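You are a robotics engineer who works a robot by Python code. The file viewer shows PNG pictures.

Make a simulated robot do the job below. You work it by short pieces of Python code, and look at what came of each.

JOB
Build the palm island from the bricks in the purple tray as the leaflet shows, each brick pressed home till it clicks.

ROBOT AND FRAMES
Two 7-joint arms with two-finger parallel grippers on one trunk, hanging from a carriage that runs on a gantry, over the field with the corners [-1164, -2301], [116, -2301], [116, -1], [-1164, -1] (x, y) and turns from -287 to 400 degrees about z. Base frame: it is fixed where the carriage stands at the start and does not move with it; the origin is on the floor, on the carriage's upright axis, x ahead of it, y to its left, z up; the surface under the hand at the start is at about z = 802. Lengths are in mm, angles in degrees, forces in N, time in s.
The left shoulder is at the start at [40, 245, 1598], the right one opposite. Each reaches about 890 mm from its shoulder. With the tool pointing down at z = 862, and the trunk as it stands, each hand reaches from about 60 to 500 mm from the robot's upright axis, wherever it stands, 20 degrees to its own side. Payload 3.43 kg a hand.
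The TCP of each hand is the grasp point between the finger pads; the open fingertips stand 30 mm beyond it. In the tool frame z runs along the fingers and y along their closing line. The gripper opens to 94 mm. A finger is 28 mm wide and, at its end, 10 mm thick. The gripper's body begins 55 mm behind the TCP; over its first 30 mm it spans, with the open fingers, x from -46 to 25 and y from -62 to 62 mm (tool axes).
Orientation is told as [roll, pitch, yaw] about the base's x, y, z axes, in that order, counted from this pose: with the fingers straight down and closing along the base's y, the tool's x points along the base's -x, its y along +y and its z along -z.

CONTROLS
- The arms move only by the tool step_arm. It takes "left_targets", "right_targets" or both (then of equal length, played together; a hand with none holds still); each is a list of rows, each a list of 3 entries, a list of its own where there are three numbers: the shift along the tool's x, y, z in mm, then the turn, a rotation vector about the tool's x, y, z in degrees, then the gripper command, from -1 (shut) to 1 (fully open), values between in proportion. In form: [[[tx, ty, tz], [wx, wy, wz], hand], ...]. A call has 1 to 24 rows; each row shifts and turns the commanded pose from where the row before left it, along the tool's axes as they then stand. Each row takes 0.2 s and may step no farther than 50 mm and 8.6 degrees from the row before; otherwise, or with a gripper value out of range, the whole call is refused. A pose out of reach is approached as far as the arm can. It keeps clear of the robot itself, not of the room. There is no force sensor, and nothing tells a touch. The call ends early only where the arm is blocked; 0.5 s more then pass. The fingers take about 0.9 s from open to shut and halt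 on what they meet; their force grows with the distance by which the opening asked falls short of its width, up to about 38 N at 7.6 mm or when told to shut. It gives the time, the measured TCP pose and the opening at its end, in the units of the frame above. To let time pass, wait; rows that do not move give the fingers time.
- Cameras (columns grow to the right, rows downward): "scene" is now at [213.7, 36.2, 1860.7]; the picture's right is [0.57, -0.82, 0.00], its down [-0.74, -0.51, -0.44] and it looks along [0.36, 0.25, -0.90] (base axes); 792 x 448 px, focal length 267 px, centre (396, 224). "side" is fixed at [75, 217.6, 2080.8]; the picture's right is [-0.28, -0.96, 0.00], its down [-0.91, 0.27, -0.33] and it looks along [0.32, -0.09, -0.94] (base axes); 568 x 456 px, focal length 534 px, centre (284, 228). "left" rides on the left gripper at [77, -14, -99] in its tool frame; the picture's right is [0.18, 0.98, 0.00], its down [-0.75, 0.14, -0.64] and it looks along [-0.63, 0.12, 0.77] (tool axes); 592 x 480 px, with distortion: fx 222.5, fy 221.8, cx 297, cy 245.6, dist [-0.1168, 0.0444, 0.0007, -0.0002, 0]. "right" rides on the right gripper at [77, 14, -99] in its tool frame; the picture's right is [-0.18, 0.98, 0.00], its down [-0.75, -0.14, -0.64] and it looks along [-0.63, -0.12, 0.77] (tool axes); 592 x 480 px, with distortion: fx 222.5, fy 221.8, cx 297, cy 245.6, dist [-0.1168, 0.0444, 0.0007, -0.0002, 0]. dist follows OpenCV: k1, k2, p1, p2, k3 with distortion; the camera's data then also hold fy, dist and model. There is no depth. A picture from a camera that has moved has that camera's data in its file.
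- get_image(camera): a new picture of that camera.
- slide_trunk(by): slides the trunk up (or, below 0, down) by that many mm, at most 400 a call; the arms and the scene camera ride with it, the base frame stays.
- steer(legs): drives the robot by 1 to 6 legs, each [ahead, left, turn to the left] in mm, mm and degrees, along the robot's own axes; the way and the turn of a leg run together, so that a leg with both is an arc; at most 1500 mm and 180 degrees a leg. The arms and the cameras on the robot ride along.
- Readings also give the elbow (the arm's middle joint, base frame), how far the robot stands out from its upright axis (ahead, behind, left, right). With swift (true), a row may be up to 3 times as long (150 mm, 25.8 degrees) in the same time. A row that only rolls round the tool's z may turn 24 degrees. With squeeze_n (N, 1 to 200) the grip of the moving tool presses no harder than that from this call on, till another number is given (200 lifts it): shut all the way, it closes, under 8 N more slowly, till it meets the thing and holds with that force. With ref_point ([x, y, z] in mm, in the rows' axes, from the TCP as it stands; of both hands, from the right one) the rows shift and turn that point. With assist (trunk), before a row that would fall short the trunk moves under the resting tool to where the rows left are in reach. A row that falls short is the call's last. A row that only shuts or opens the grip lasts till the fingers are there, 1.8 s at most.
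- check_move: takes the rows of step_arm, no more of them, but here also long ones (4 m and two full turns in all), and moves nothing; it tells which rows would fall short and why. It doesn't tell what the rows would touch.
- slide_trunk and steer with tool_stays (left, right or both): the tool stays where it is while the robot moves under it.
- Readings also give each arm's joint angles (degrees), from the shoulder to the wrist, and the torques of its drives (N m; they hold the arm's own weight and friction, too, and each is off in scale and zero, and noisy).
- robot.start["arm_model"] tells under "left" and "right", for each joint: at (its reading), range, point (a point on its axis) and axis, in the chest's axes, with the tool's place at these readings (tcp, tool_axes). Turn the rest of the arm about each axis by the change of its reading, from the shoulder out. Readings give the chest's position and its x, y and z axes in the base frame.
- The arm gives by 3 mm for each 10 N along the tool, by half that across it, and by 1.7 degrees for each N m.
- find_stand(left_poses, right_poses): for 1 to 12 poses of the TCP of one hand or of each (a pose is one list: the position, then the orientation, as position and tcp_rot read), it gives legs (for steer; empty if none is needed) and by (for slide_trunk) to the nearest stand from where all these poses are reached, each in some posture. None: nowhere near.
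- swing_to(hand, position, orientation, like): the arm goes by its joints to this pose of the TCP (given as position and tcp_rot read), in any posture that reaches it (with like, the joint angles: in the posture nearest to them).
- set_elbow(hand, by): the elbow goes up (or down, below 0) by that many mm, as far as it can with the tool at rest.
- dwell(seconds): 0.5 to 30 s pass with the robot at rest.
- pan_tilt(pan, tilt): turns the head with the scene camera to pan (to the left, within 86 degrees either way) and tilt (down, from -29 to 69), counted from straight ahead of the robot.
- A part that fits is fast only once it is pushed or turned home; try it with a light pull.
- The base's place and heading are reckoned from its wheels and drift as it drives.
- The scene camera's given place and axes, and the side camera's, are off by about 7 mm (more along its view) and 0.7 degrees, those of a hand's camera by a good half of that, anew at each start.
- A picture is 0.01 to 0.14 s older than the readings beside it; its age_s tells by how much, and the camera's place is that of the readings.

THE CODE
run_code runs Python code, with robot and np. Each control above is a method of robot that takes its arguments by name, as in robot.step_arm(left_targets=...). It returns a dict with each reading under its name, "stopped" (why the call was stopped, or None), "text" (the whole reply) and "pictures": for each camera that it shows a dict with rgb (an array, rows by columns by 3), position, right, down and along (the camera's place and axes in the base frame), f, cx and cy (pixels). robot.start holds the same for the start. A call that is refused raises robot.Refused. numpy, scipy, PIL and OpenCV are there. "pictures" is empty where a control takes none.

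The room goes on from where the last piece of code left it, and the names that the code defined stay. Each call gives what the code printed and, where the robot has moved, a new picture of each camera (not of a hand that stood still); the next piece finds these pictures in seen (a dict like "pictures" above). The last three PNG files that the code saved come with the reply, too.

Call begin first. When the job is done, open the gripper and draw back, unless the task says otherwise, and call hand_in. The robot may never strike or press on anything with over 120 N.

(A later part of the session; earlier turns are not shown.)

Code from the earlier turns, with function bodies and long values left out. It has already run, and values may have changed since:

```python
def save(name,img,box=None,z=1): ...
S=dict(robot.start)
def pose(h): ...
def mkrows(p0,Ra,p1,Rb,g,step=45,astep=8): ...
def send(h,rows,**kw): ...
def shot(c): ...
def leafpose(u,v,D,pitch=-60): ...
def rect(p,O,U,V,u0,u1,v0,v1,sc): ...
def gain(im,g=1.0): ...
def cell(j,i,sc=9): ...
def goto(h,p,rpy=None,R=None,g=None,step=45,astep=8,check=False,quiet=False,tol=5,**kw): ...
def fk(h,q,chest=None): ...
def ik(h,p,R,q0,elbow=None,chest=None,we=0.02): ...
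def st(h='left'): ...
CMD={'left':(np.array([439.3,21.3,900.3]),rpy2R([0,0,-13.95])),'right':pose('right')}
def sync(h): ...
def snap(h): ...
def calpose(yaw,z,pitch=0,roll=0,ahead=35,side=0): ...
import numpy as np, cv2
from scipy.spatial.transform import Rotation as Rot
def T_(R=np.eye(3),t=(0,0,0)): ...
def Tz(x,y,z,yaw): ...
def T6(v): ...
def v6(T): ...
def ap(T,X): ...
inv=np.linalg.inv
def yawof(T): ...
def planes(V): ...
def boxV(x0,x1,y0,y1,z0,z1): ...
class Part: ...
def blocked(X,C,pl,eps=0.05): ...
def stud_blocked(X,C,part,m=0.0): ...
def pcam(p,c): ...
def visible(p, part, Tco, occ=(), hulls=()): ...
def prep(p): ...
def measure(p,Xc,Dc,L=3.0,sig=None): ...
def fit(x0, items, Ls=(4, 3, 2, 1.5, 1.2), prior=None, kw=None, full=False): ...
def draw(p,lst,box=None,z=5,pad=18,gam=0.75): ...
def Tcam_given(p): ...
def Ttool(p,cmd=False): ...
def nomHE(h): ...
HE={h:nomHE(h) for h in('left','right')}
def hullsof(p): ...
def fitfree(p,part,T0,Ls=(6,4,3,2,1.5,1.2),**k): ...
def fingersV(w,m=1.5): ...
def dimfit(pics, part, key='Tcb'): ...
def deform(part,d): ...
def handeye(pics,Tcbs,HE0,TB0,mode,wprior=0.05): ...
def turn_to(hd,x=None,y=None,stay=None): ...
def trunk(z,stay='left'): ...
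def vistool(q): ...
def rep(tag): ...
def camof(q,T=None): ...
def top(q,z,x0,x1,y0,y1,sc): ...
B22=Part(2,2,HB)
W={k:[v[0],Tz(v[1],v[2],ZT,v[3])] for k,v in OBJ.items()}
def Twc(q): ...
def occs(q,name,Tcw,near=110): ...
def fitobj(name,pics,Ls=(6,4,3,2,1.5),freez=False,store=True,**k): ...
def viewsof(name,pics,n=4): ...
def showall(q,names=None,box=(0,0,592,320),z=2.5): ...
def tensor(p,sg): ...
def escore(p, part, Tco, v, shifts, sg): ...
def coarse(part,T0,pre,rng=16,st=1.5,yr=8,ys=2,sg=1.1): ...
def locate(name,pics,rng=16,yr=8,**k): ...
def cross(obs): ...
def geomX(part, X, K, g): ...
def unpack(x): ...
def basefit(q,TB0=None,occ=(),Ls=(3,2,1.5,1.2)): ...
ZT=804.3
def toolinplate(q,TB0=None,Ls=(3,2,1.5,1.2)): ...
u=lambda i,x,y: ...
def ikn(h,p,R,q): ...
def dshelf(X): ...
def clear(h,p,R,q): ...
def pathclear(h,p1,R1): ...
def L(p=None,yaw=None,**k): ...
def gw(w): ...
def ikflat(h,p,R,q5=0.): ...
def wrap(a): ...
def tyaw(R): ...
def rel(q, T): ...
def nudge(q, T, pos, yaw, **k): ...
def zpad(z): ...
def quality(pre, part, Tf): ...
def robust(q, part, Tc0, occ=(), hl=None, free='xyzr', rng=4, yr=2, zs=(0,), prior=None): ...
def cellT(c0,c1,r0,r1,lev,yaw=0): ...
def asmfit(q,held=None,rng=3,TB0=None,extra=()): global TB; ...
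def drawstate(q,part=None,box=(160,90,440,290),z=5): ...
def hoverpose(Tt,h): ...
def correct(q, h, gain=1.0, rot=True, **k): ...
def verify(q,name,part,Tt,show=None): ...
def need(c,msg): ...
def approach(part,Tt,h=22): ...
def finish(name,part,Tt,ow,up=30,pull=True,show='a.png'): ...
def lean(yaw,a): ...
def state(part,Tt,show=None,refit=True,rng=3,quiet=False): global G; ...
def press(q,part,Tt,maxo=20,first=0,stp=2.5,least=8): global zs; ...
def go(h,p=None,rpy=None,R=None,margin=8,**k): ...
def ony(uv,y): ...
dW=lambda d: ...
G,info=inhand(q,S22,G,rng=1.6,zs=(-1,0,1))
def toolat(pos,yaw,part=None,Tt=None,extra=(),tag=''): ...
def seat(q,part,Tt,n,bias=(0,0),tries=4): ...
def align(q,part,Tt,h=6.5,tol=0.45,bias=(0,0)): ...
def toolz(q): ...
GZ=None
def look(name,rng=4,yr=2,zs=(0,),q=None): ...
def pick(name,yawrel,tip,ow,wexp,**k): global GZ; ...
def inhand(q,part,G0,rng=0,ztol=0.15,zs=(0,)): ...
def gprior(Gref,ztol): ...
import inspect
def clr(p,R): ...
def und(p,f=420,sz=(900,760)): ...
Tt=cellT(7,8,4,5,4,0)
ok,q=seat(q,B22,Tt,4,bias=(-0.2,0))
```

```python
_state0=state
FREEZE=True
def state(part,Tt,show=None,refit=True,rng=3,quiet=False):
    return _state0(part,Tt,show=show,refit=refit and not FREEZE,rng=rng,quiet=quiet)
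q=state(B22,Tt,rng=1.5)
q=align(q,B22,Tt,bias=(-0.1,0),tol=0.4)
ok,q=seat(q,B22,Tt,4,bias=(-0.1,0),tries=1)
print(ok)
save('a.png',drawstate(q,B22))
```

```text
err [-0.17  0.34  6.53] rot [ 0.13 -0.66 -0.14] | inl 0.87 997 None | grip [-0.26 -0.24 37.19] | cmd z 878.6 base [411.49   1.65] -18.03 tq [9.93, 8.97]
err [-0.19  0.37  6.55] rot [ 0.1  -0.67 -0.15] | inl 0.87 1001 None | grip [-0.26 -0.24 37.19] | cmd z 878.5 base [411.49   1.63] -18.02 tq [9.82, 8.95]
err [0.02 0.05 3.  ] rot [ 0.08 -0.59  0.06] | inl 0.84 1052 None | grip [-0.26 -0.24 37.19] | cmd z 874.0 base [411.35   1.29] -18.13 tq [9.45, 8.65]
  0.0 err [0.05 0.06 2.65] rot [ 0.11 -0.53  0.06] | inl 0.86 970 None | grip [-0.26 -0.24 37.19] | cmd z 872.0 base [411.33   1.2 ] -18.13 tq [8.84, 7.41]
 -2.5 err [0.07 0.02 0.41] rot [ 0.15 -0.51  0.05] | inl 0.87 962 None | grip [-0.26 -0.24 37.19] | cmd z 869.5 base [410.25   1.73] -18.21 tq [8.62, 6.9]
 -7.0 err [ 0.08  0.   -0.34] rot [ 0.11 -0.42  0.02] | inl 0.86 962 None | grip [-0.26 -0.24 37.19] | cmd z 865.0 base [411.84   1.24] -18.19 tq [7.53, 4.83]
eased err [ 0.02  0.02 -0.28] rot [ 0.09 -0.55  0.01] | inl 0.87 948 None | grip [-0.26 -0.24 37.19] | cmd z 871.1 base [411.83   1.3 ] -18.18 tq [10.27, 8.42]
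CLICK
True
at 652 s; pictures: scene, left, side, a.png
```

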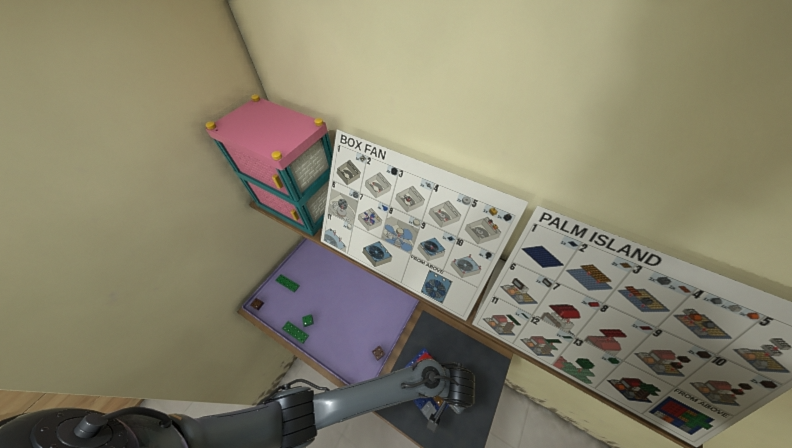

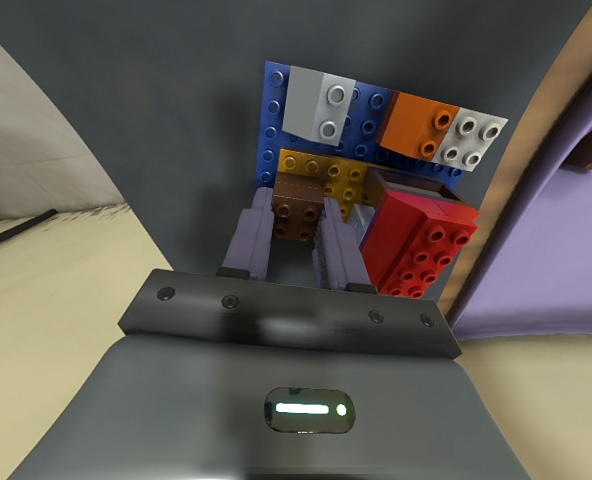

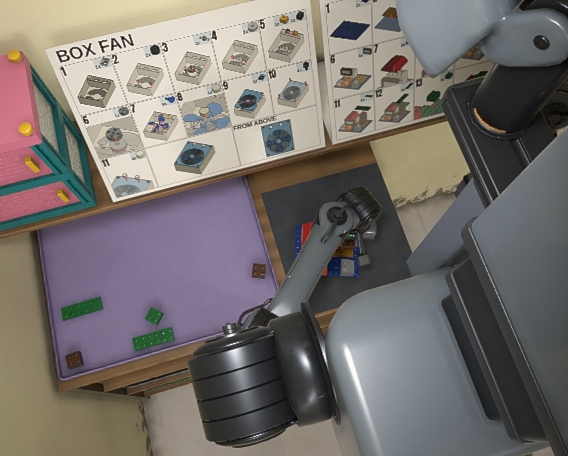

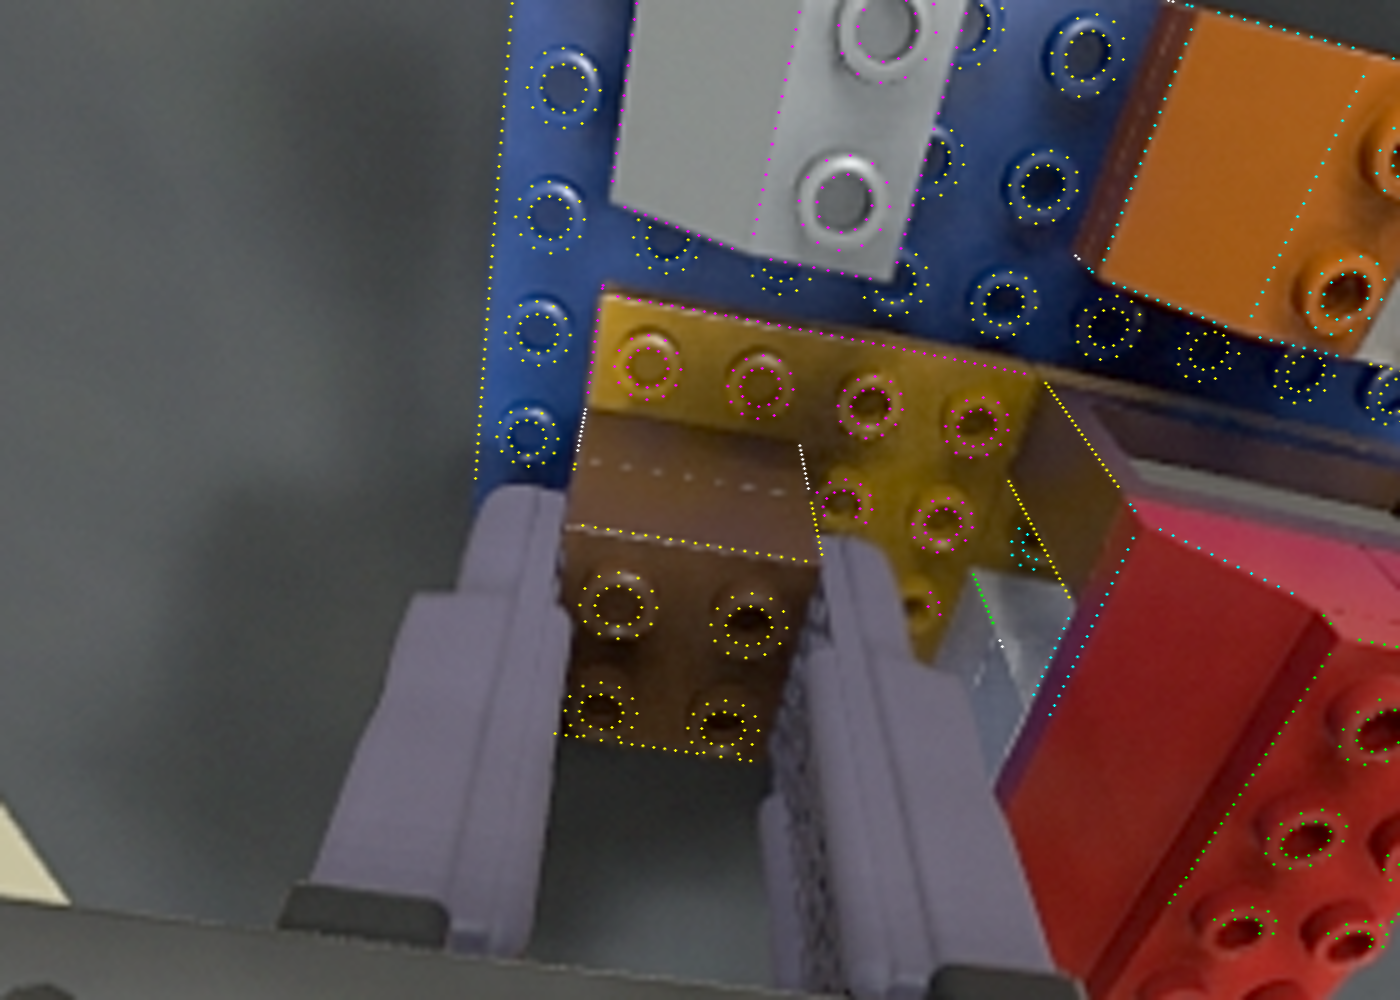

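```python
finish('bC',B22,Tt,41,up=30,pull=False,show='b.png')
L(np.r_[CMD['left'][0][:2],935],None,quiet=True)
L([404,177,935],67.2,g=gw(38),quiet=True)
q=pick('bA',90,20,38,24.4,hover=870,lift=890)
print(inv(G)[:3,3], S['left_joint angles'])
```

```text
verify bC err [-0.54 -0.19  0.53] [-0.14 -0.1  -0.18] inl 0.91 0.89 0.67
bA tool in part [ 0.36 -0.43 66.67] 89.64 inl 0.94 qual 0.69 118 dz -0.0 w 38.5
bA tool in part [ 0.17  0.16 55.34] 89.93 inl 0.88 qual 0.65 122 dz -0.1 w 38.5
bA tool in part [ 0.34 -0.28 50.95] 89.84 inl 0.93 qual 0.69 120 dz -0.1 w 38.5
bA tool in part [ 0.17 -0.18 49.31] 89.81 inl 0.9 qual 0.65 119 dz -0.1 w 38.5
bA tool in part [ 0.17 -0.42 49.43] 89.83 inl 0.89 qual 0.56 66 dz -0.0 w 24.3
  held: tool in part [ 0.24 -0.35 49.46] [-0.01 -0.03 89.72] inl 0.92 qual 0.59 w 24.3
[ 0.24 -0.35 49.46] [-13.4, 3.4, -12.8, 96.6, -0.9, -82.8, 81.6]
at 662 s; pictures: scene, left, side, b.png, a.png
```

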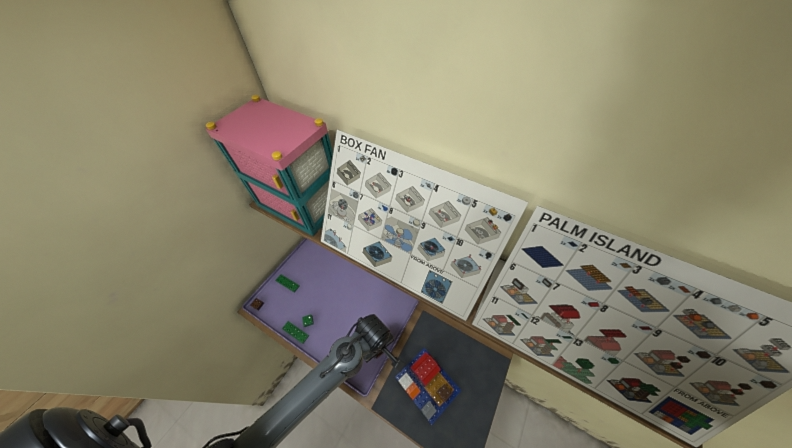

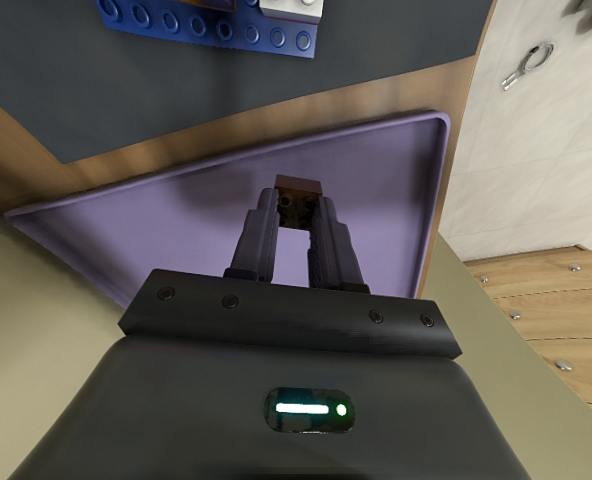

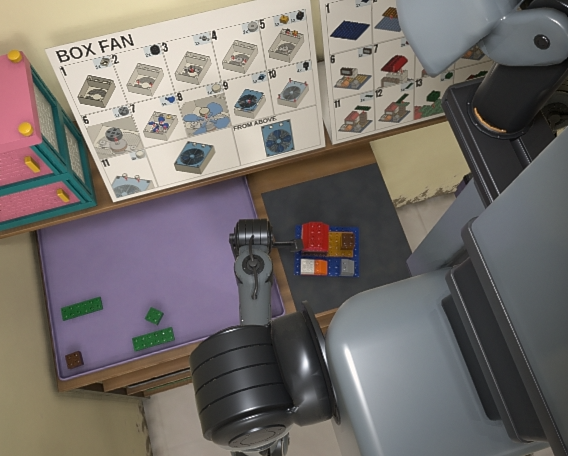

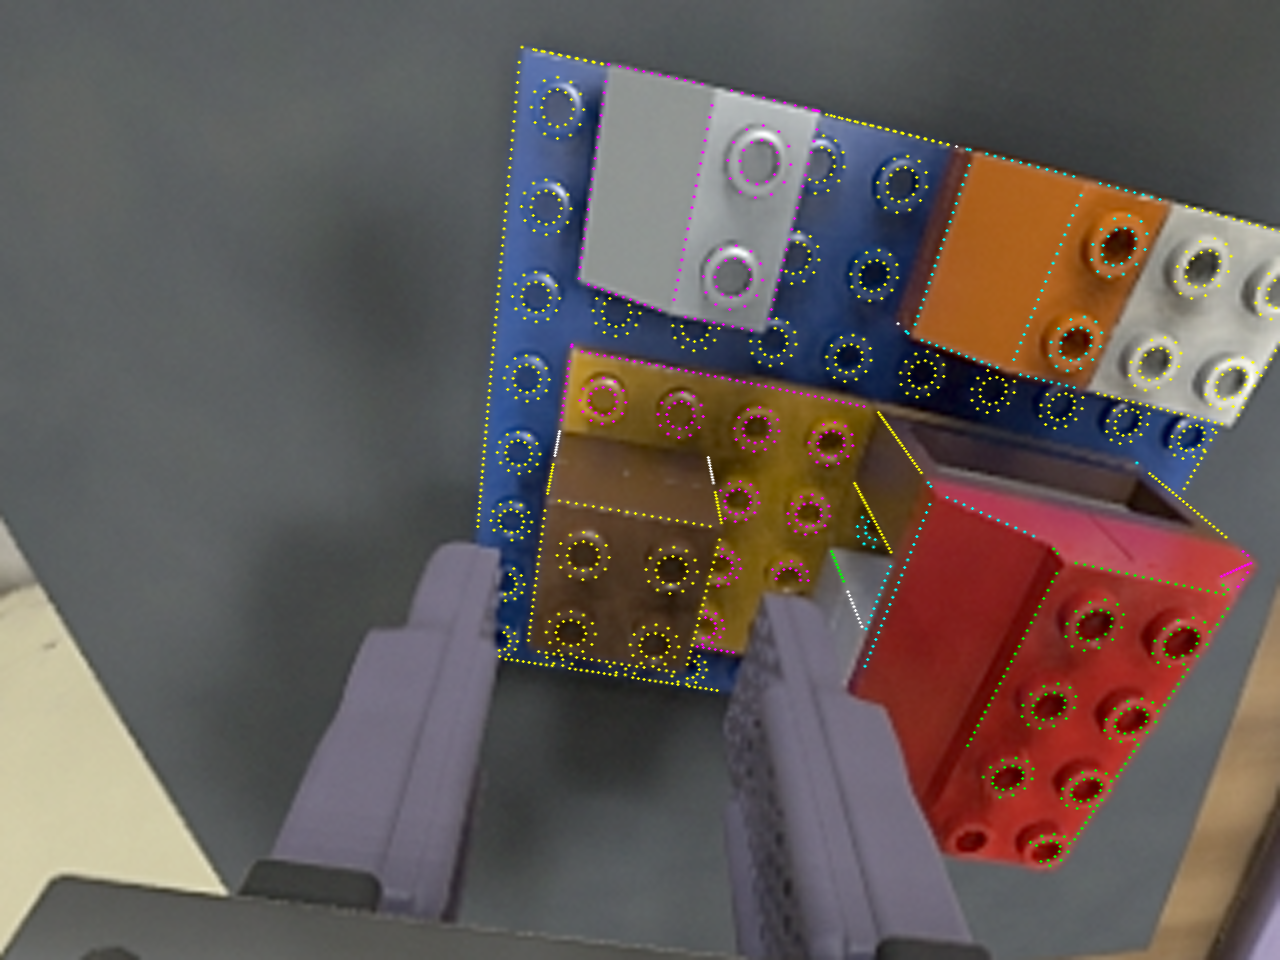

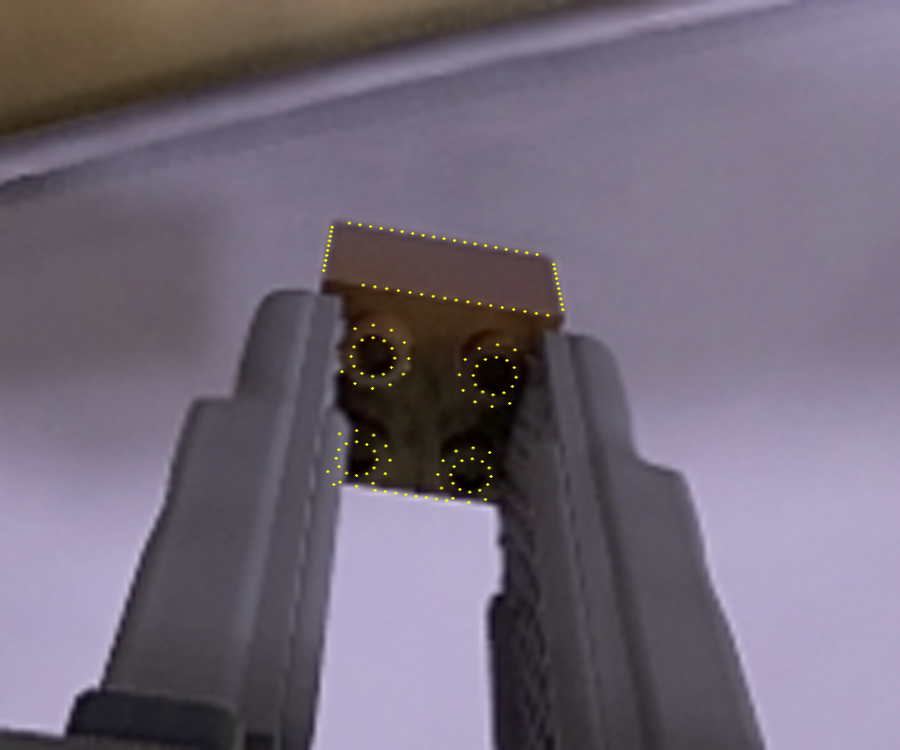

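```python
L([400,177,948],None,quiet=True)
L([400,140,948],-18,quiet=True)
Tt=cellT(7,8,4,5,7,-90)
q=approach(B22,Tt,h=22)
q=align(q,B22,Tt,tol=0.4)
ok,q=seat(q,B22,Tt,4,tries=2)
print(ok)
save('a.png',drawstate(q,B22))
```

```text
err [ 0.03  0.42 22.08] rot [-0.21 -0.23 -0.03] | inl 0.89 1141 None | grip [ 0.24 -0.35 49.46] | cmd z 925.0 base [410.21   1.78] -18.19 tq [8.5, 9.49]
err [-0.43  0.07  9.53] rot [-0.22 -0.27 -0.  ] | inl 0.88 1218 None | grip [ 0.24 -0.35 49.46] | cmd z 912.4 base [410.91  -0.16] -18.21 tq [8.87, 9.52]
err [0.04 0.81 6.65] rot [-0.16 -0.24 -0.01] | inl 0.89 1078 None | grip [ 0.24 -0.35 49.46] | cmd z 909.4 base [411.35   2.11] -18.21 tq [9.36, 9.36]
err [0.1  0.74 6.77] rot [-0.15 -0.26 -0.01] | inl 0.89 1094 None | grip [ 0.24 -0.35 49.46] | cmd z 909.2 base [411.31   2.08] -18.21 tq [9.41, 9.15]
err [-0.6  -0.04  6.76] rot [-0.16 -0.25 -0.03] | inl 0.9 1083 None | grip [ 0.24 -0.35 49.46] | cmd z 908.9 base [410.8    1.51] -18.19 tq [9.21, 9.04]
err [-0.64 -0.04  5.62] rot [-0.15 -0.26 -0.02] | inl 0.89 1085 None | grip [ 0.24 -0.35 49.46] | cmd z 908.7 base [411.95   1.29] -18.20 tq [9.43, 9.32]
err [-0.65  0.04  6.67] rot [-0.16 -0.26 -0.02] | inl 0.89 1083 None | grip [ 0.24 -0.35 49.46] | cmd z 909.6 base [410.63   1.32] -18.20 tq [9.37, 8.98]
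err [ 0.04 -0.68  6.58] rot [-0.16 -0.28 -0.02] | inl 0.89 1088 None | grip [ 0.24 -0.35 49.46] | cmd z 909.4 base [410.48   1.63] -18.20 tq [9.27, 9.44]
err [ 0.06 -0.67  6.62] rot [-0.16 -0.27 -0.02] | inl 0.9 1092 None | grip [ 0.24 -0.35 49.46] | cmd z 909.3 base [410.46   1.62] -18.20 tq [9.29, 8.93]
err [0.69 0.17 6.51] rot [-0.17 -0.25 -0.01] | inl 0.88 1090 None | grip [ 0.24 -0.35 49.46] | cmd z 909.2 base [410.63   1.22] -18.21 tq [9.65, 9.23]
err [0.74 0.06 6.63] rot [-0.15 -0.28 -0.  ] | inl 0.88 1104 None | grip [ 0.24 -0.35 49.46] | cmd z 909.2 base [410.69   1.24] -18.22 tq [9.26, 9.13]
err [0.34 0.11 2.92] rot [-0.14 -0.16  0.03] | inl 0.9 1104 None | grip [ 0.24 -0.35 49.46] | cmd z 904.5 base [410.84   1.66] -18.25 tq [8.75, 8.03]
  0.0 err [0.36 0.11 2.63] rot [-0.11 -0.12  0.02] | inl 0.9 1086 None | grip [ 0.24 -0.35 49.46] | cmd z 902.5 base [410.93   1.53] -18.23 tq [8.26, 7.23]
 -2.5 err [0.39 0.13 0.79] rot [-0.13 -0.08  0.05] | inl 0.92 1088 None | grip [ 0.24 -0.35 49.46] | cmd z 900.0 base [411.04   0.78] -18.26 tq [8.45, 7.21]
 -7.0 err [ 0.46 -0.01 -0.33] rot [-0.08 -0.23 -0.03] | inl 0.92 1067 None | grip [ 0.24 -0.35 49.46] | cmd z 895.5 base [410.19   1.28] -18.19 tq [6.89, 3.91]
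eased err [ 0.4   0.01 -0.29] rot [-0.15 -0.29 -0.01] | inl 0.91 1051 None | grip [ 0.24 -0.35 49.46] | cmd z 901.7 base [410.12   1.2 ] -18.21 tq [8.65, 7.95]
CLICK
True
at 680 s; pictures: scene, left, side, a.png
```

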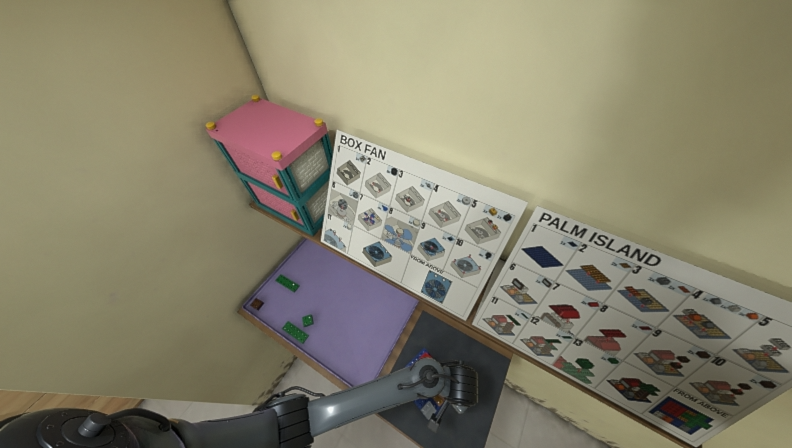

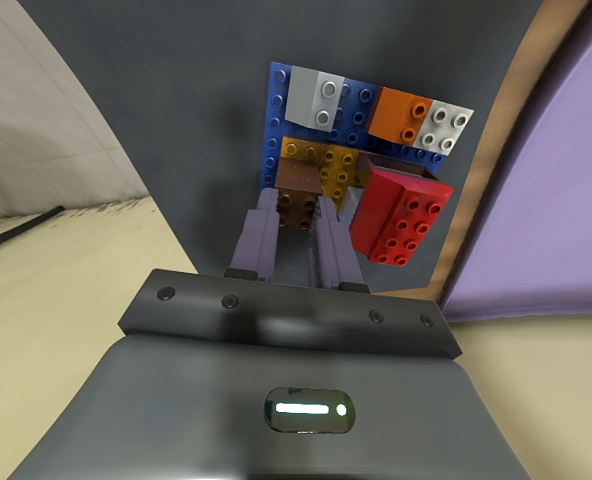

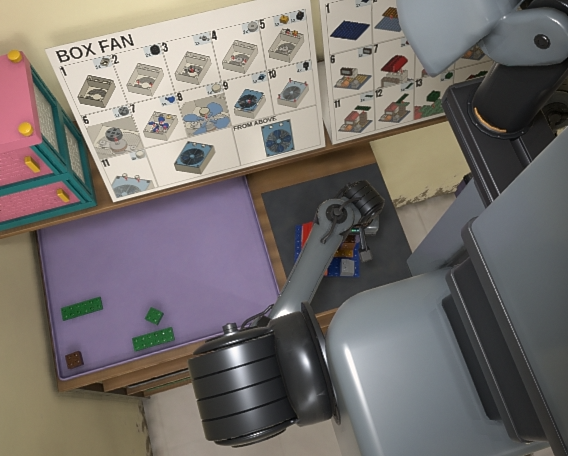

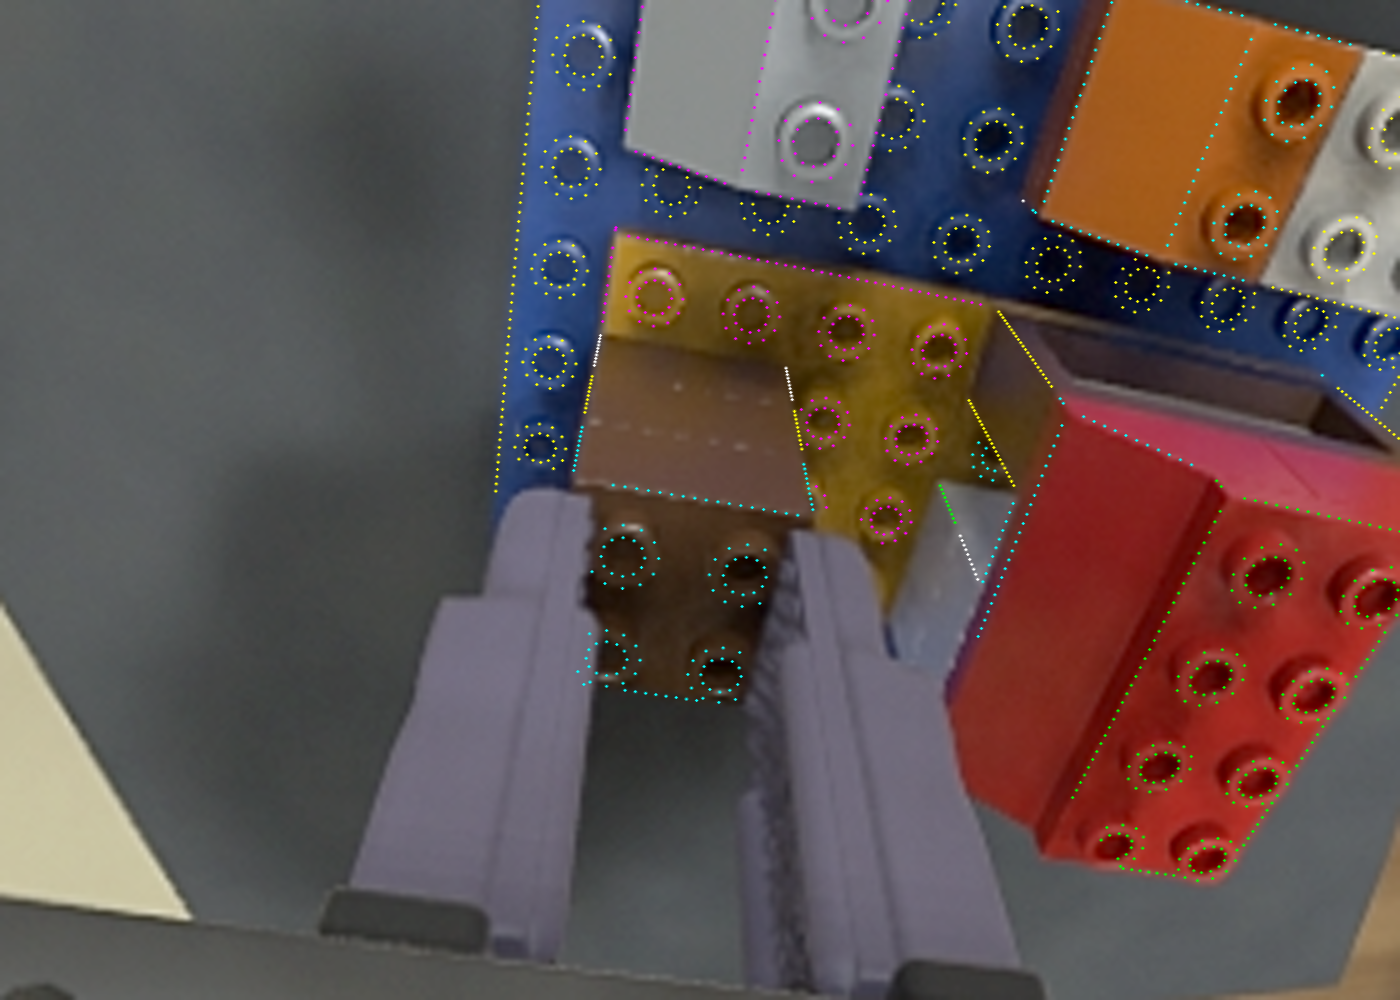

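```python
finish('bA',B22,Tt,38,up=25,pull=False,show='b.png')
L(np.r_[CMD['left'][0][:2],935],None,quiet=True)
L([390,250,930],30,quiet=True)
L([335,540,885],94.5,g=gw(40))
for y in (642,636,630):
    print(y,[ (a,clr([321,y,854],lean(94.5,a))[0]) for a in (0,5,10,15)])
print(clr([321,642,854],lean(94.5,0)))
q,T=look('bD',rng=8,yr=3);print(T[:3,3],yawof(T))
```

```text
verify bA err [-0.33 -0.2  -0.12] [-0.69  0.22 -0.35] inl 0.89 0.85 0.66
left [335.5, 539.9, 884.1] [-0.1, 0.1, 94.3] 40.4 err [ 0.5 -0.1 -0.9]
642 [(0, array([145.1,  -3.8])), (5, array([144. ,   9.4])), (10, array([143.5,  14.7])), (15, array([143.7,  20.2]))]
636 [(0, array([145.1,   2.2])), (5, array([144. ,  15.4])), (10, array([143.5,  20.7])), (15, array([143.7,  26.2]))]
630 [(0, array([145.1,   8.2])), (5, array([144. ,  21.4])), (10, array([143.5,  26.7])), (15, array([143.7,  32.2]))]
(array([145.1,  -3.8]), 0.01, array([  4.,  13.,  60.,  61., -12., -74.,  45.]))
bD tool in part [   7.36 -103.48   80.25] 90.43 inl 0.98 qual 0.79 15 dz -0.0 w 40.4
[321.16 642.65 803.85] 3.8727942127774733
at 687 s; pictures: scene, left, side, b.png
```

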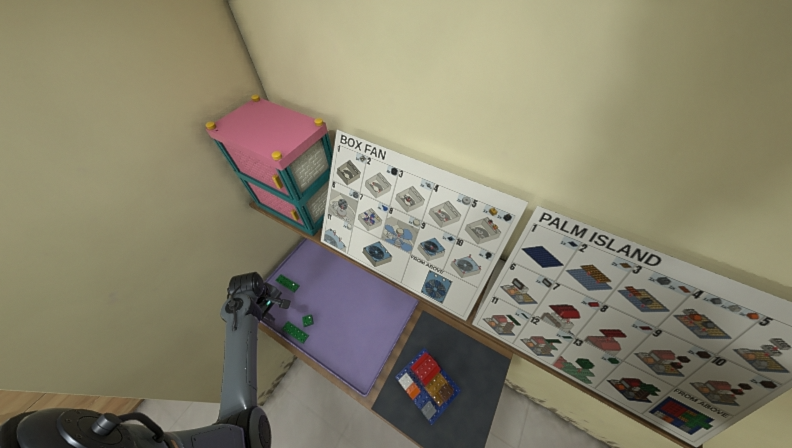

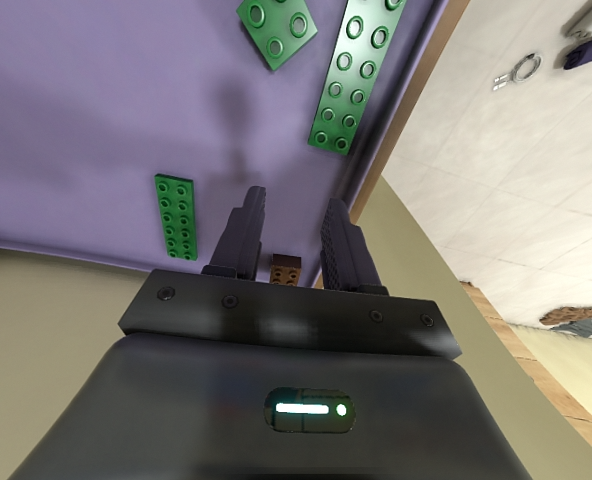

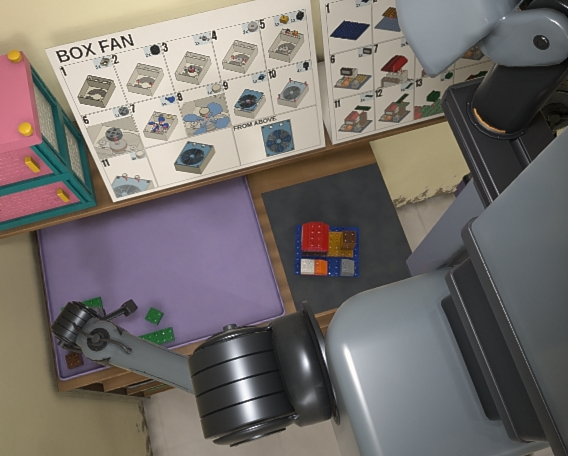

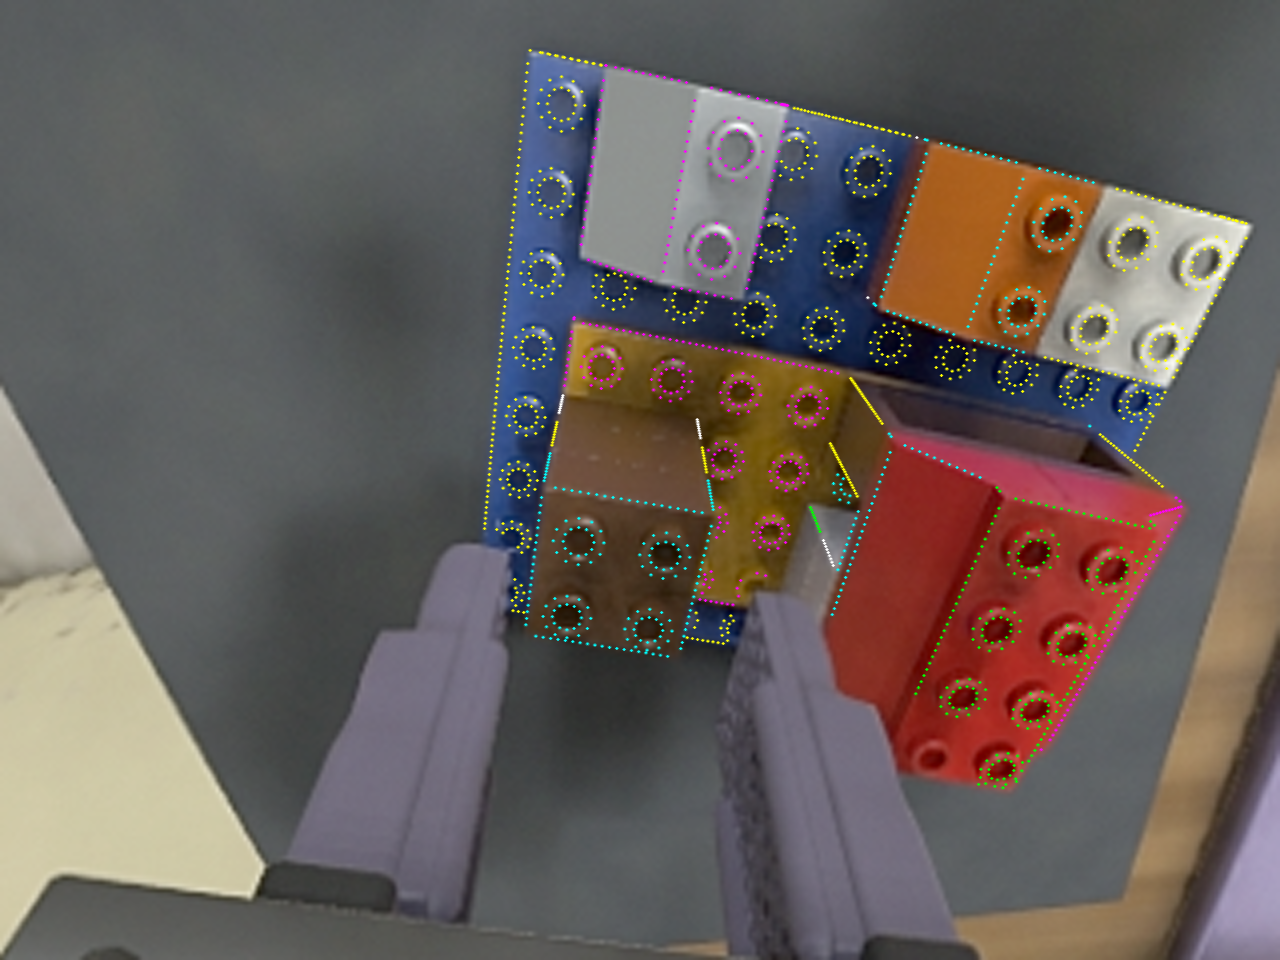

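```python
q0=q
go('left',[322,622,868],R=lean(93.9,15),hold=2,step=25)
q,T=look('bD',rng=5,yr=3);print(T[:3,3],yawof(T))
print(list(q.keys()))
def orth(q,z,x0,x1,y0,y1,s=6):
    xs=np.arange(x1,x0,-1/s);ys=np.arange(y1,y0,-1/s);X,Y=np.meshgrid(xs,ys,indexing='ij');P=np.stack([X,Y,np.full_like(X,z)],-1).reshape(-1,3)
    Pc=ap(inv(Twc(q)),P);uv=cv2.projectPoints(Pc.reshape(-1,1,3),np.zeros(3),np.zeros(3),np.array([[222.5,0,297],[0,221.8,245.6],[0,0,1.]]),np.array([-0.1168,0.0444,0.0007,-0.0002,0]))[0].reshape(X.shape+(2,)).astype('f4')
    im=cv2.remap(q['rgb'],uv[...,0],uv[...,1],cv2.INTER_CUBIC).copy()
    for x in range(int(np.ceil(x0/10)*10),int(x1),10):
        r=int((x1-x)*s);cv2.line(im,(0,r),(25,r),(255,255,0),1);cv2.putText(im,str(x),(28,r+4),0,0.45,(255,255,0),1)
    return im
a=orth(q0,804,265,345,490,600);b=orth(q,804,265,345,560,670)
g=lambda im:(255*(im/255.)**0.6).astype('u1')
save('a.png',g(np.hstack([b,a])))
```

```text
left [321.1, 623.5, 868.8] [-0.1, -15.0, 94.1] 40.4 err [-0.9  1.5  0.8]
bD tool in part [ -0.2  -19.33  64.43] 89.29 inl 0.89 qual 0.65 112 dz -0.0 w 40.4
[319.68 642.77 804.37] 4.807782820895045
['position', 'right', 'down', 'along', 'f', 'cx', 'cy', 'fy', 'dist', 'model', 'age_s', 'rgb', 'tcp', 'R', 'hand', 'q', 'w', 'cp', 'cR', 'chest', ('J', 0.8), 'F', 'info']
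at 688 s; pictures: scene, left, side, a.png
```

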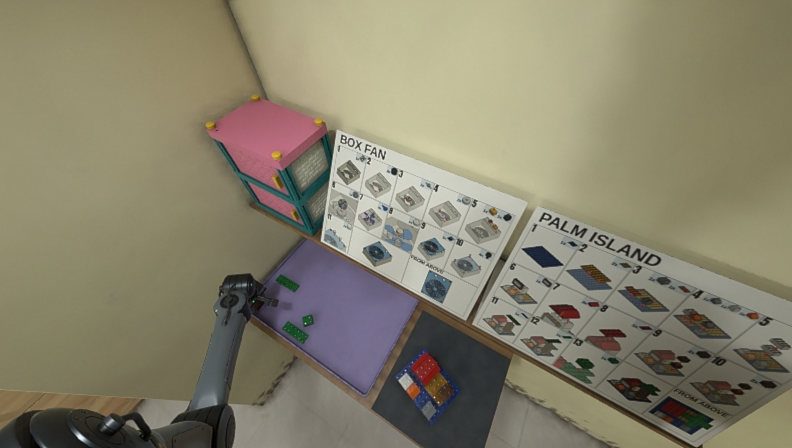

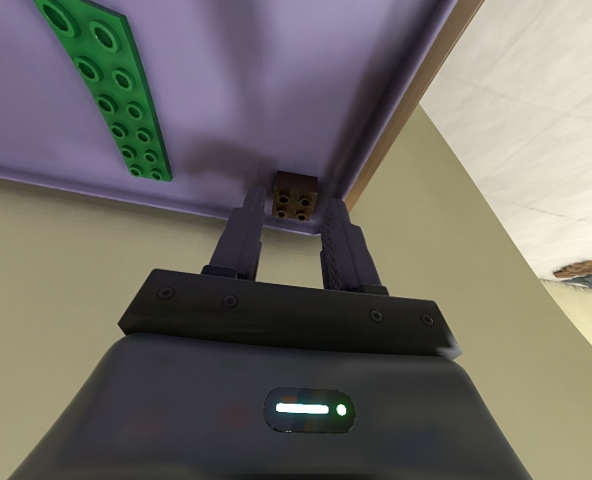

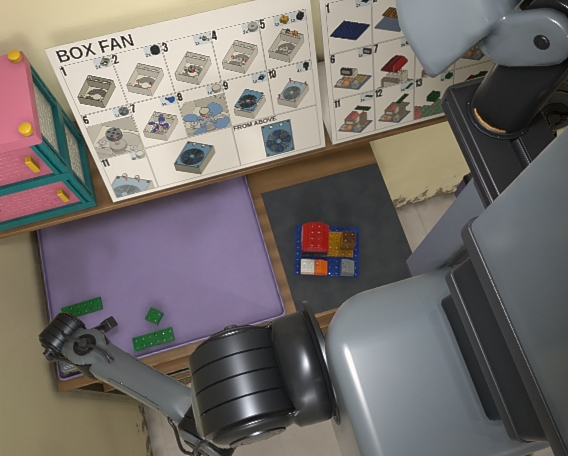

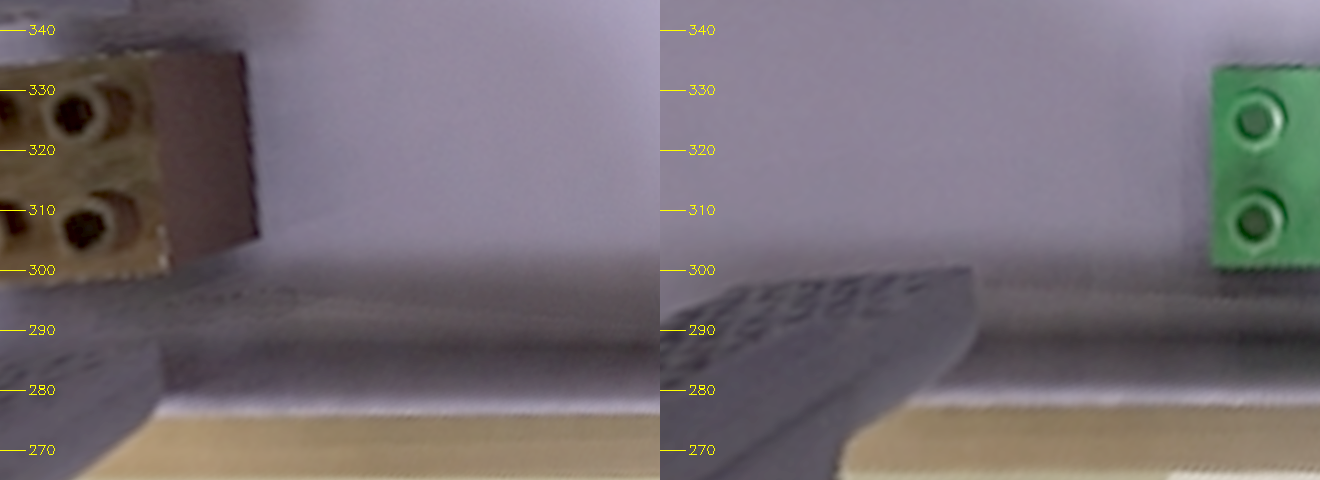

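```python
def leanpose(T,tip,offx=1.3,offy=-2,a=15):
    R=lean(yawof(T)+90,a);pt=ap(T,[offx,offy,tip]);return pt-30*R[:,2],R
def nudge2(q,T,tip,**k):
    p,R=leanpose(T,tip);dy=wrap(tyaw(R)-tyaw(q['R']))
    return go('left',q['cp']+p-q['tcp'],R=Rot.from_euler('z',dy,degrees=True).as_matrix()@q['cR'],hold=2,quiet=True,**k)
def tiprel(q,T): print('  tip in part',ap(inv(T),q['tcp']+30*q['R'][:,2]))
nudge2(q,T,30,g=gw(38),step=10);q,T=look('bD',rng=2.4,yr=1);tiprel(q,T)
nudge2(q,T,26,step=5);q,T=look('bD',rng=2.4,yr=1);tiprel(q,T)
save('a.png',q['rgb'],box=(200,130,400,280),z=5)
```

```text
bD tool in part [ 1.4  -9.58 59.05] 89.65 inl 0.87 qual 0.62 112 dz -0.1 w 37.5
  tip in part [ 1.5  -1.92 30.04]
bD tool in part [ 1.53 -9.78 55.32] 90.3 inl 0.88 qual 0.62 109 dz -0.1 w 37.5
  tip in part [ 1.54 -2.02 26.34]
at 690 s; pictures: scene, left, side, a.png
```

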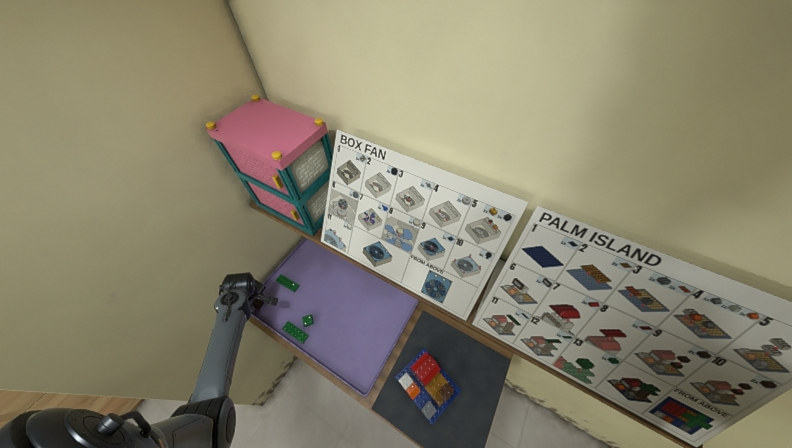

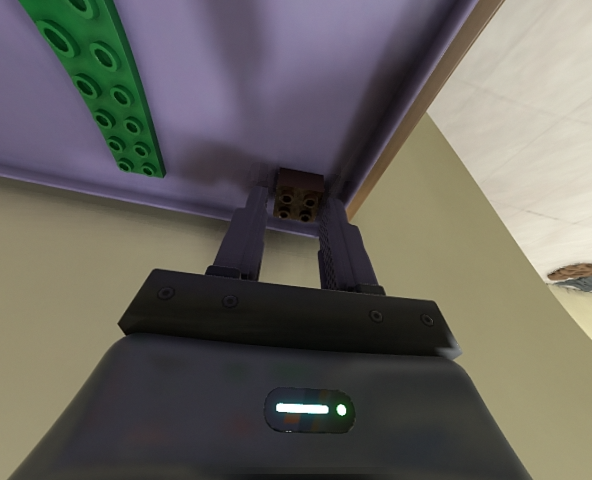

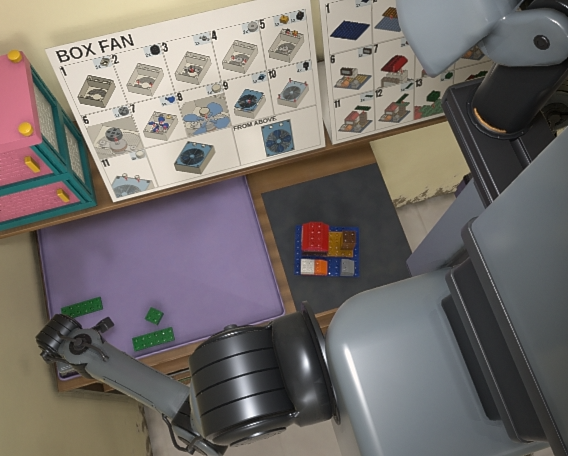

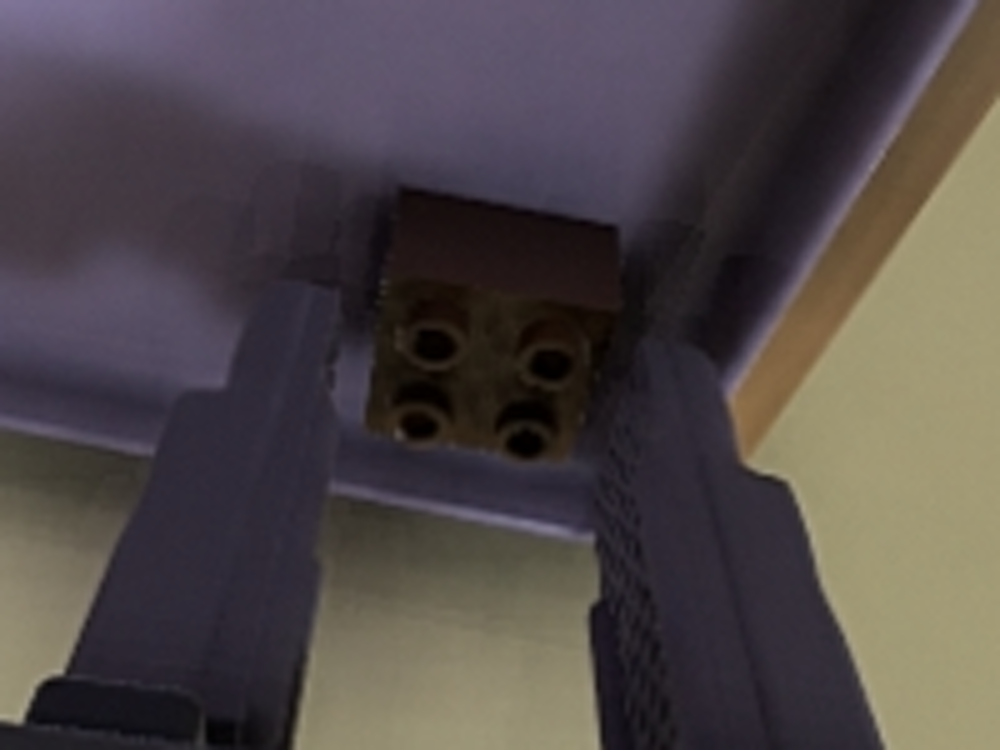

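```python
def nudge2(q,T,tip,offx=0.8,**k):
    p,R=leanpose(T,tip,offx=offx);dy=wrap(tyaw(R)-tyaw(q['R']))
    return go('left',q['cp']+p-q['tcp'],R=Rot.from_euler('z',dy,degrees=True).as_matrix()@q['cR'],hold=2,quiet=True,**k)
nudge2(q,T,19,step=3);q,T=look('bD',rng=2.4,yr=1);tiprel(q,T)
nudge2(q,T,12.5,step=3);q,T=look('bD',rng=2.4,yr=1);tiprel(q,T)
need(abs(ap(inv(T),q['tcp']+30*q['R'][:,2])[2]-12.5)<1.8,'blocked')
L(g=-1,quiet=True);q,T=look('bD',rng=2.4,yr=2);tiprel(q,T);need(abs(q['w']-30.5)<2,'odd width')
G=inv(Ttool(q))@T;zg=q['cp'][2];Rg=q['cR']
go('left',q['cp']+[4,-6,36],R=Rg,step=10,hold=1)
q=snap('left');save('a.png',draw(q,[(B22,inv(HE['left'])@G,(),hullsof(q))],box=(210,130,390,280),z=5));print(zg)
```

```text
bD tool in part [  0.22 -10.31  48.05] 89.74 inl 0.94 qual 0.66 107 dz -0.1 w 37.5
  tip in part [ 0.25 -2.6  19.06]
bD tool in part [ 1.34 -9.92 41.12] 89.89 inl 0.93 qual 0.67 111 dz -0.1 w 37.5
  tip in part [ 1.36 -2.21 12.13]
bD tool in part [ 0.15 -9.91 40.74] 89.93 inl 0.91 qual 0.68 74 dz -0.1 w 30.4
  tip in part [ 0.16 -2.2  11.75]
left [327.2, 626.0, 879.9] [0.0, -14.9, 95.0] 30.4 err [ 1.32 -0.91 -1.15]
845.0488149501643
at 694 s; pictures: scene, left, side, a.png
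```

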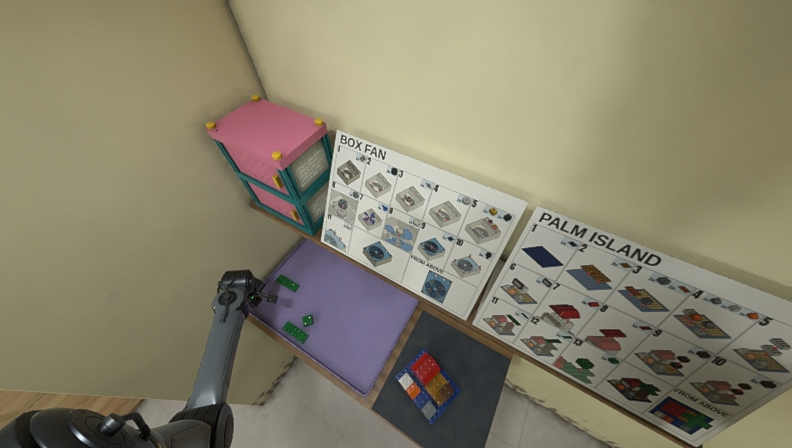

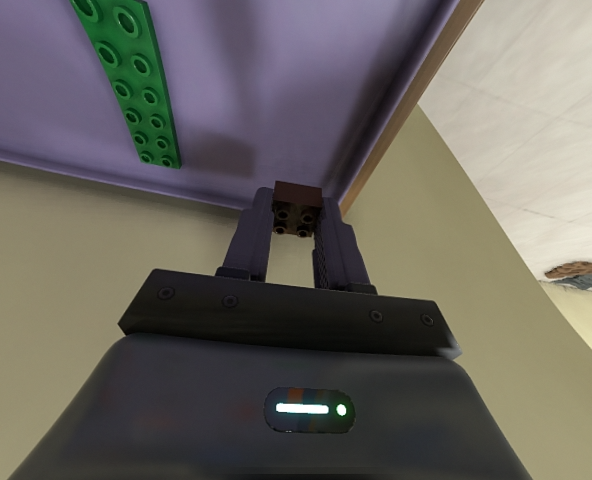

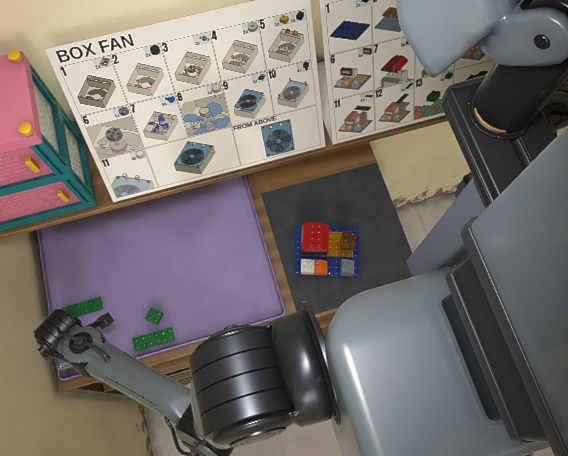

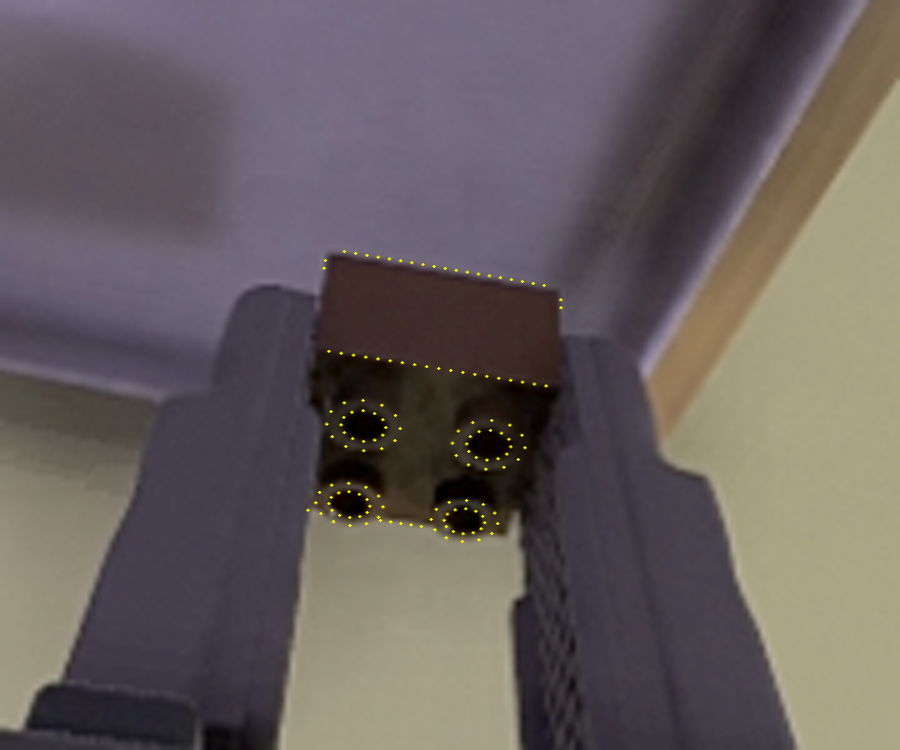

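```python
go('left',[370,540,888],R=lean(80,15),quiet=True)
go('left',[400,300,888],R=lean(10,15),quiet=True,hold=1)
go('left',[400,300,850],R=lean(10,15),quiet=True,hold=1,step=15)
go('left',[400,300,844.6],R=lean(10,15),hold=2,step=3)
q=snap('left');W['bD'][1]=Ttool(q)@G;print(W['bD'][1][:3,3])
L(g=gw(43),quiet=True)
go('left',[400,300,870],R=lean(10,15),quiet=True,step=12)
T=W['bD'][1];W['bD'][1]=Tz(T[0,3],T[1,3],ZT,yawof(T));print(W['bD'][1].round(2))
q=pick('bD',90,7,43,30.6,lift=885)
print(inv(G)[:3,3], S['left_joint angles'])
```

```text
left [400.8, 301.3, 845.3] [0.0, -15.3, 10.0] 30.4 err [0.8 1.3 0.7]
[410.82 303.23 804.63]
[[  0.17   0.98   0.   410.82]
 [ -0.98   0.17  -0.   303.23]
 [ -0.     0.     1.   804.3 ]
 [  0.     0.     0.     1.  ]]
bD tool in part [-0.18  0.81 61.13] 90.2 inl 0.82 qual 0.66 133 dz -0.1 w 43.4
bD tool in part [-0.29 -0.31 57.16] 90.1 inl 0.85 qual 0.7 136 dz -0.0 w 43.4
bD tool in part [-0.19  0.29 36.26] 90.26 inl 0.78 qual 0.62 120 dz -0.1 w 43.4
bD tool in part [-0.28  0.21 36.33] 90.33 inl 0.77 qual 0.6 119 dz -0.1 w 43.4
bD tool in part [ 0.29  0.14 36.23] 90.01 inl 0.73 qual 0.58 96 dz -0.1 w 30.5
  held: tool in part [ 0.22  0.07 36.3 ] [-0.03 -0.11 89.66] inl 0.76 qual 0.57 w 30.5
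[ 0.22  0.07 36.3 ] [-12.3, 2.5, 12.5, 93.8, -31.9, -80.9, 29.8]
at 707 s; pictures: scene, left, side, a.png
```

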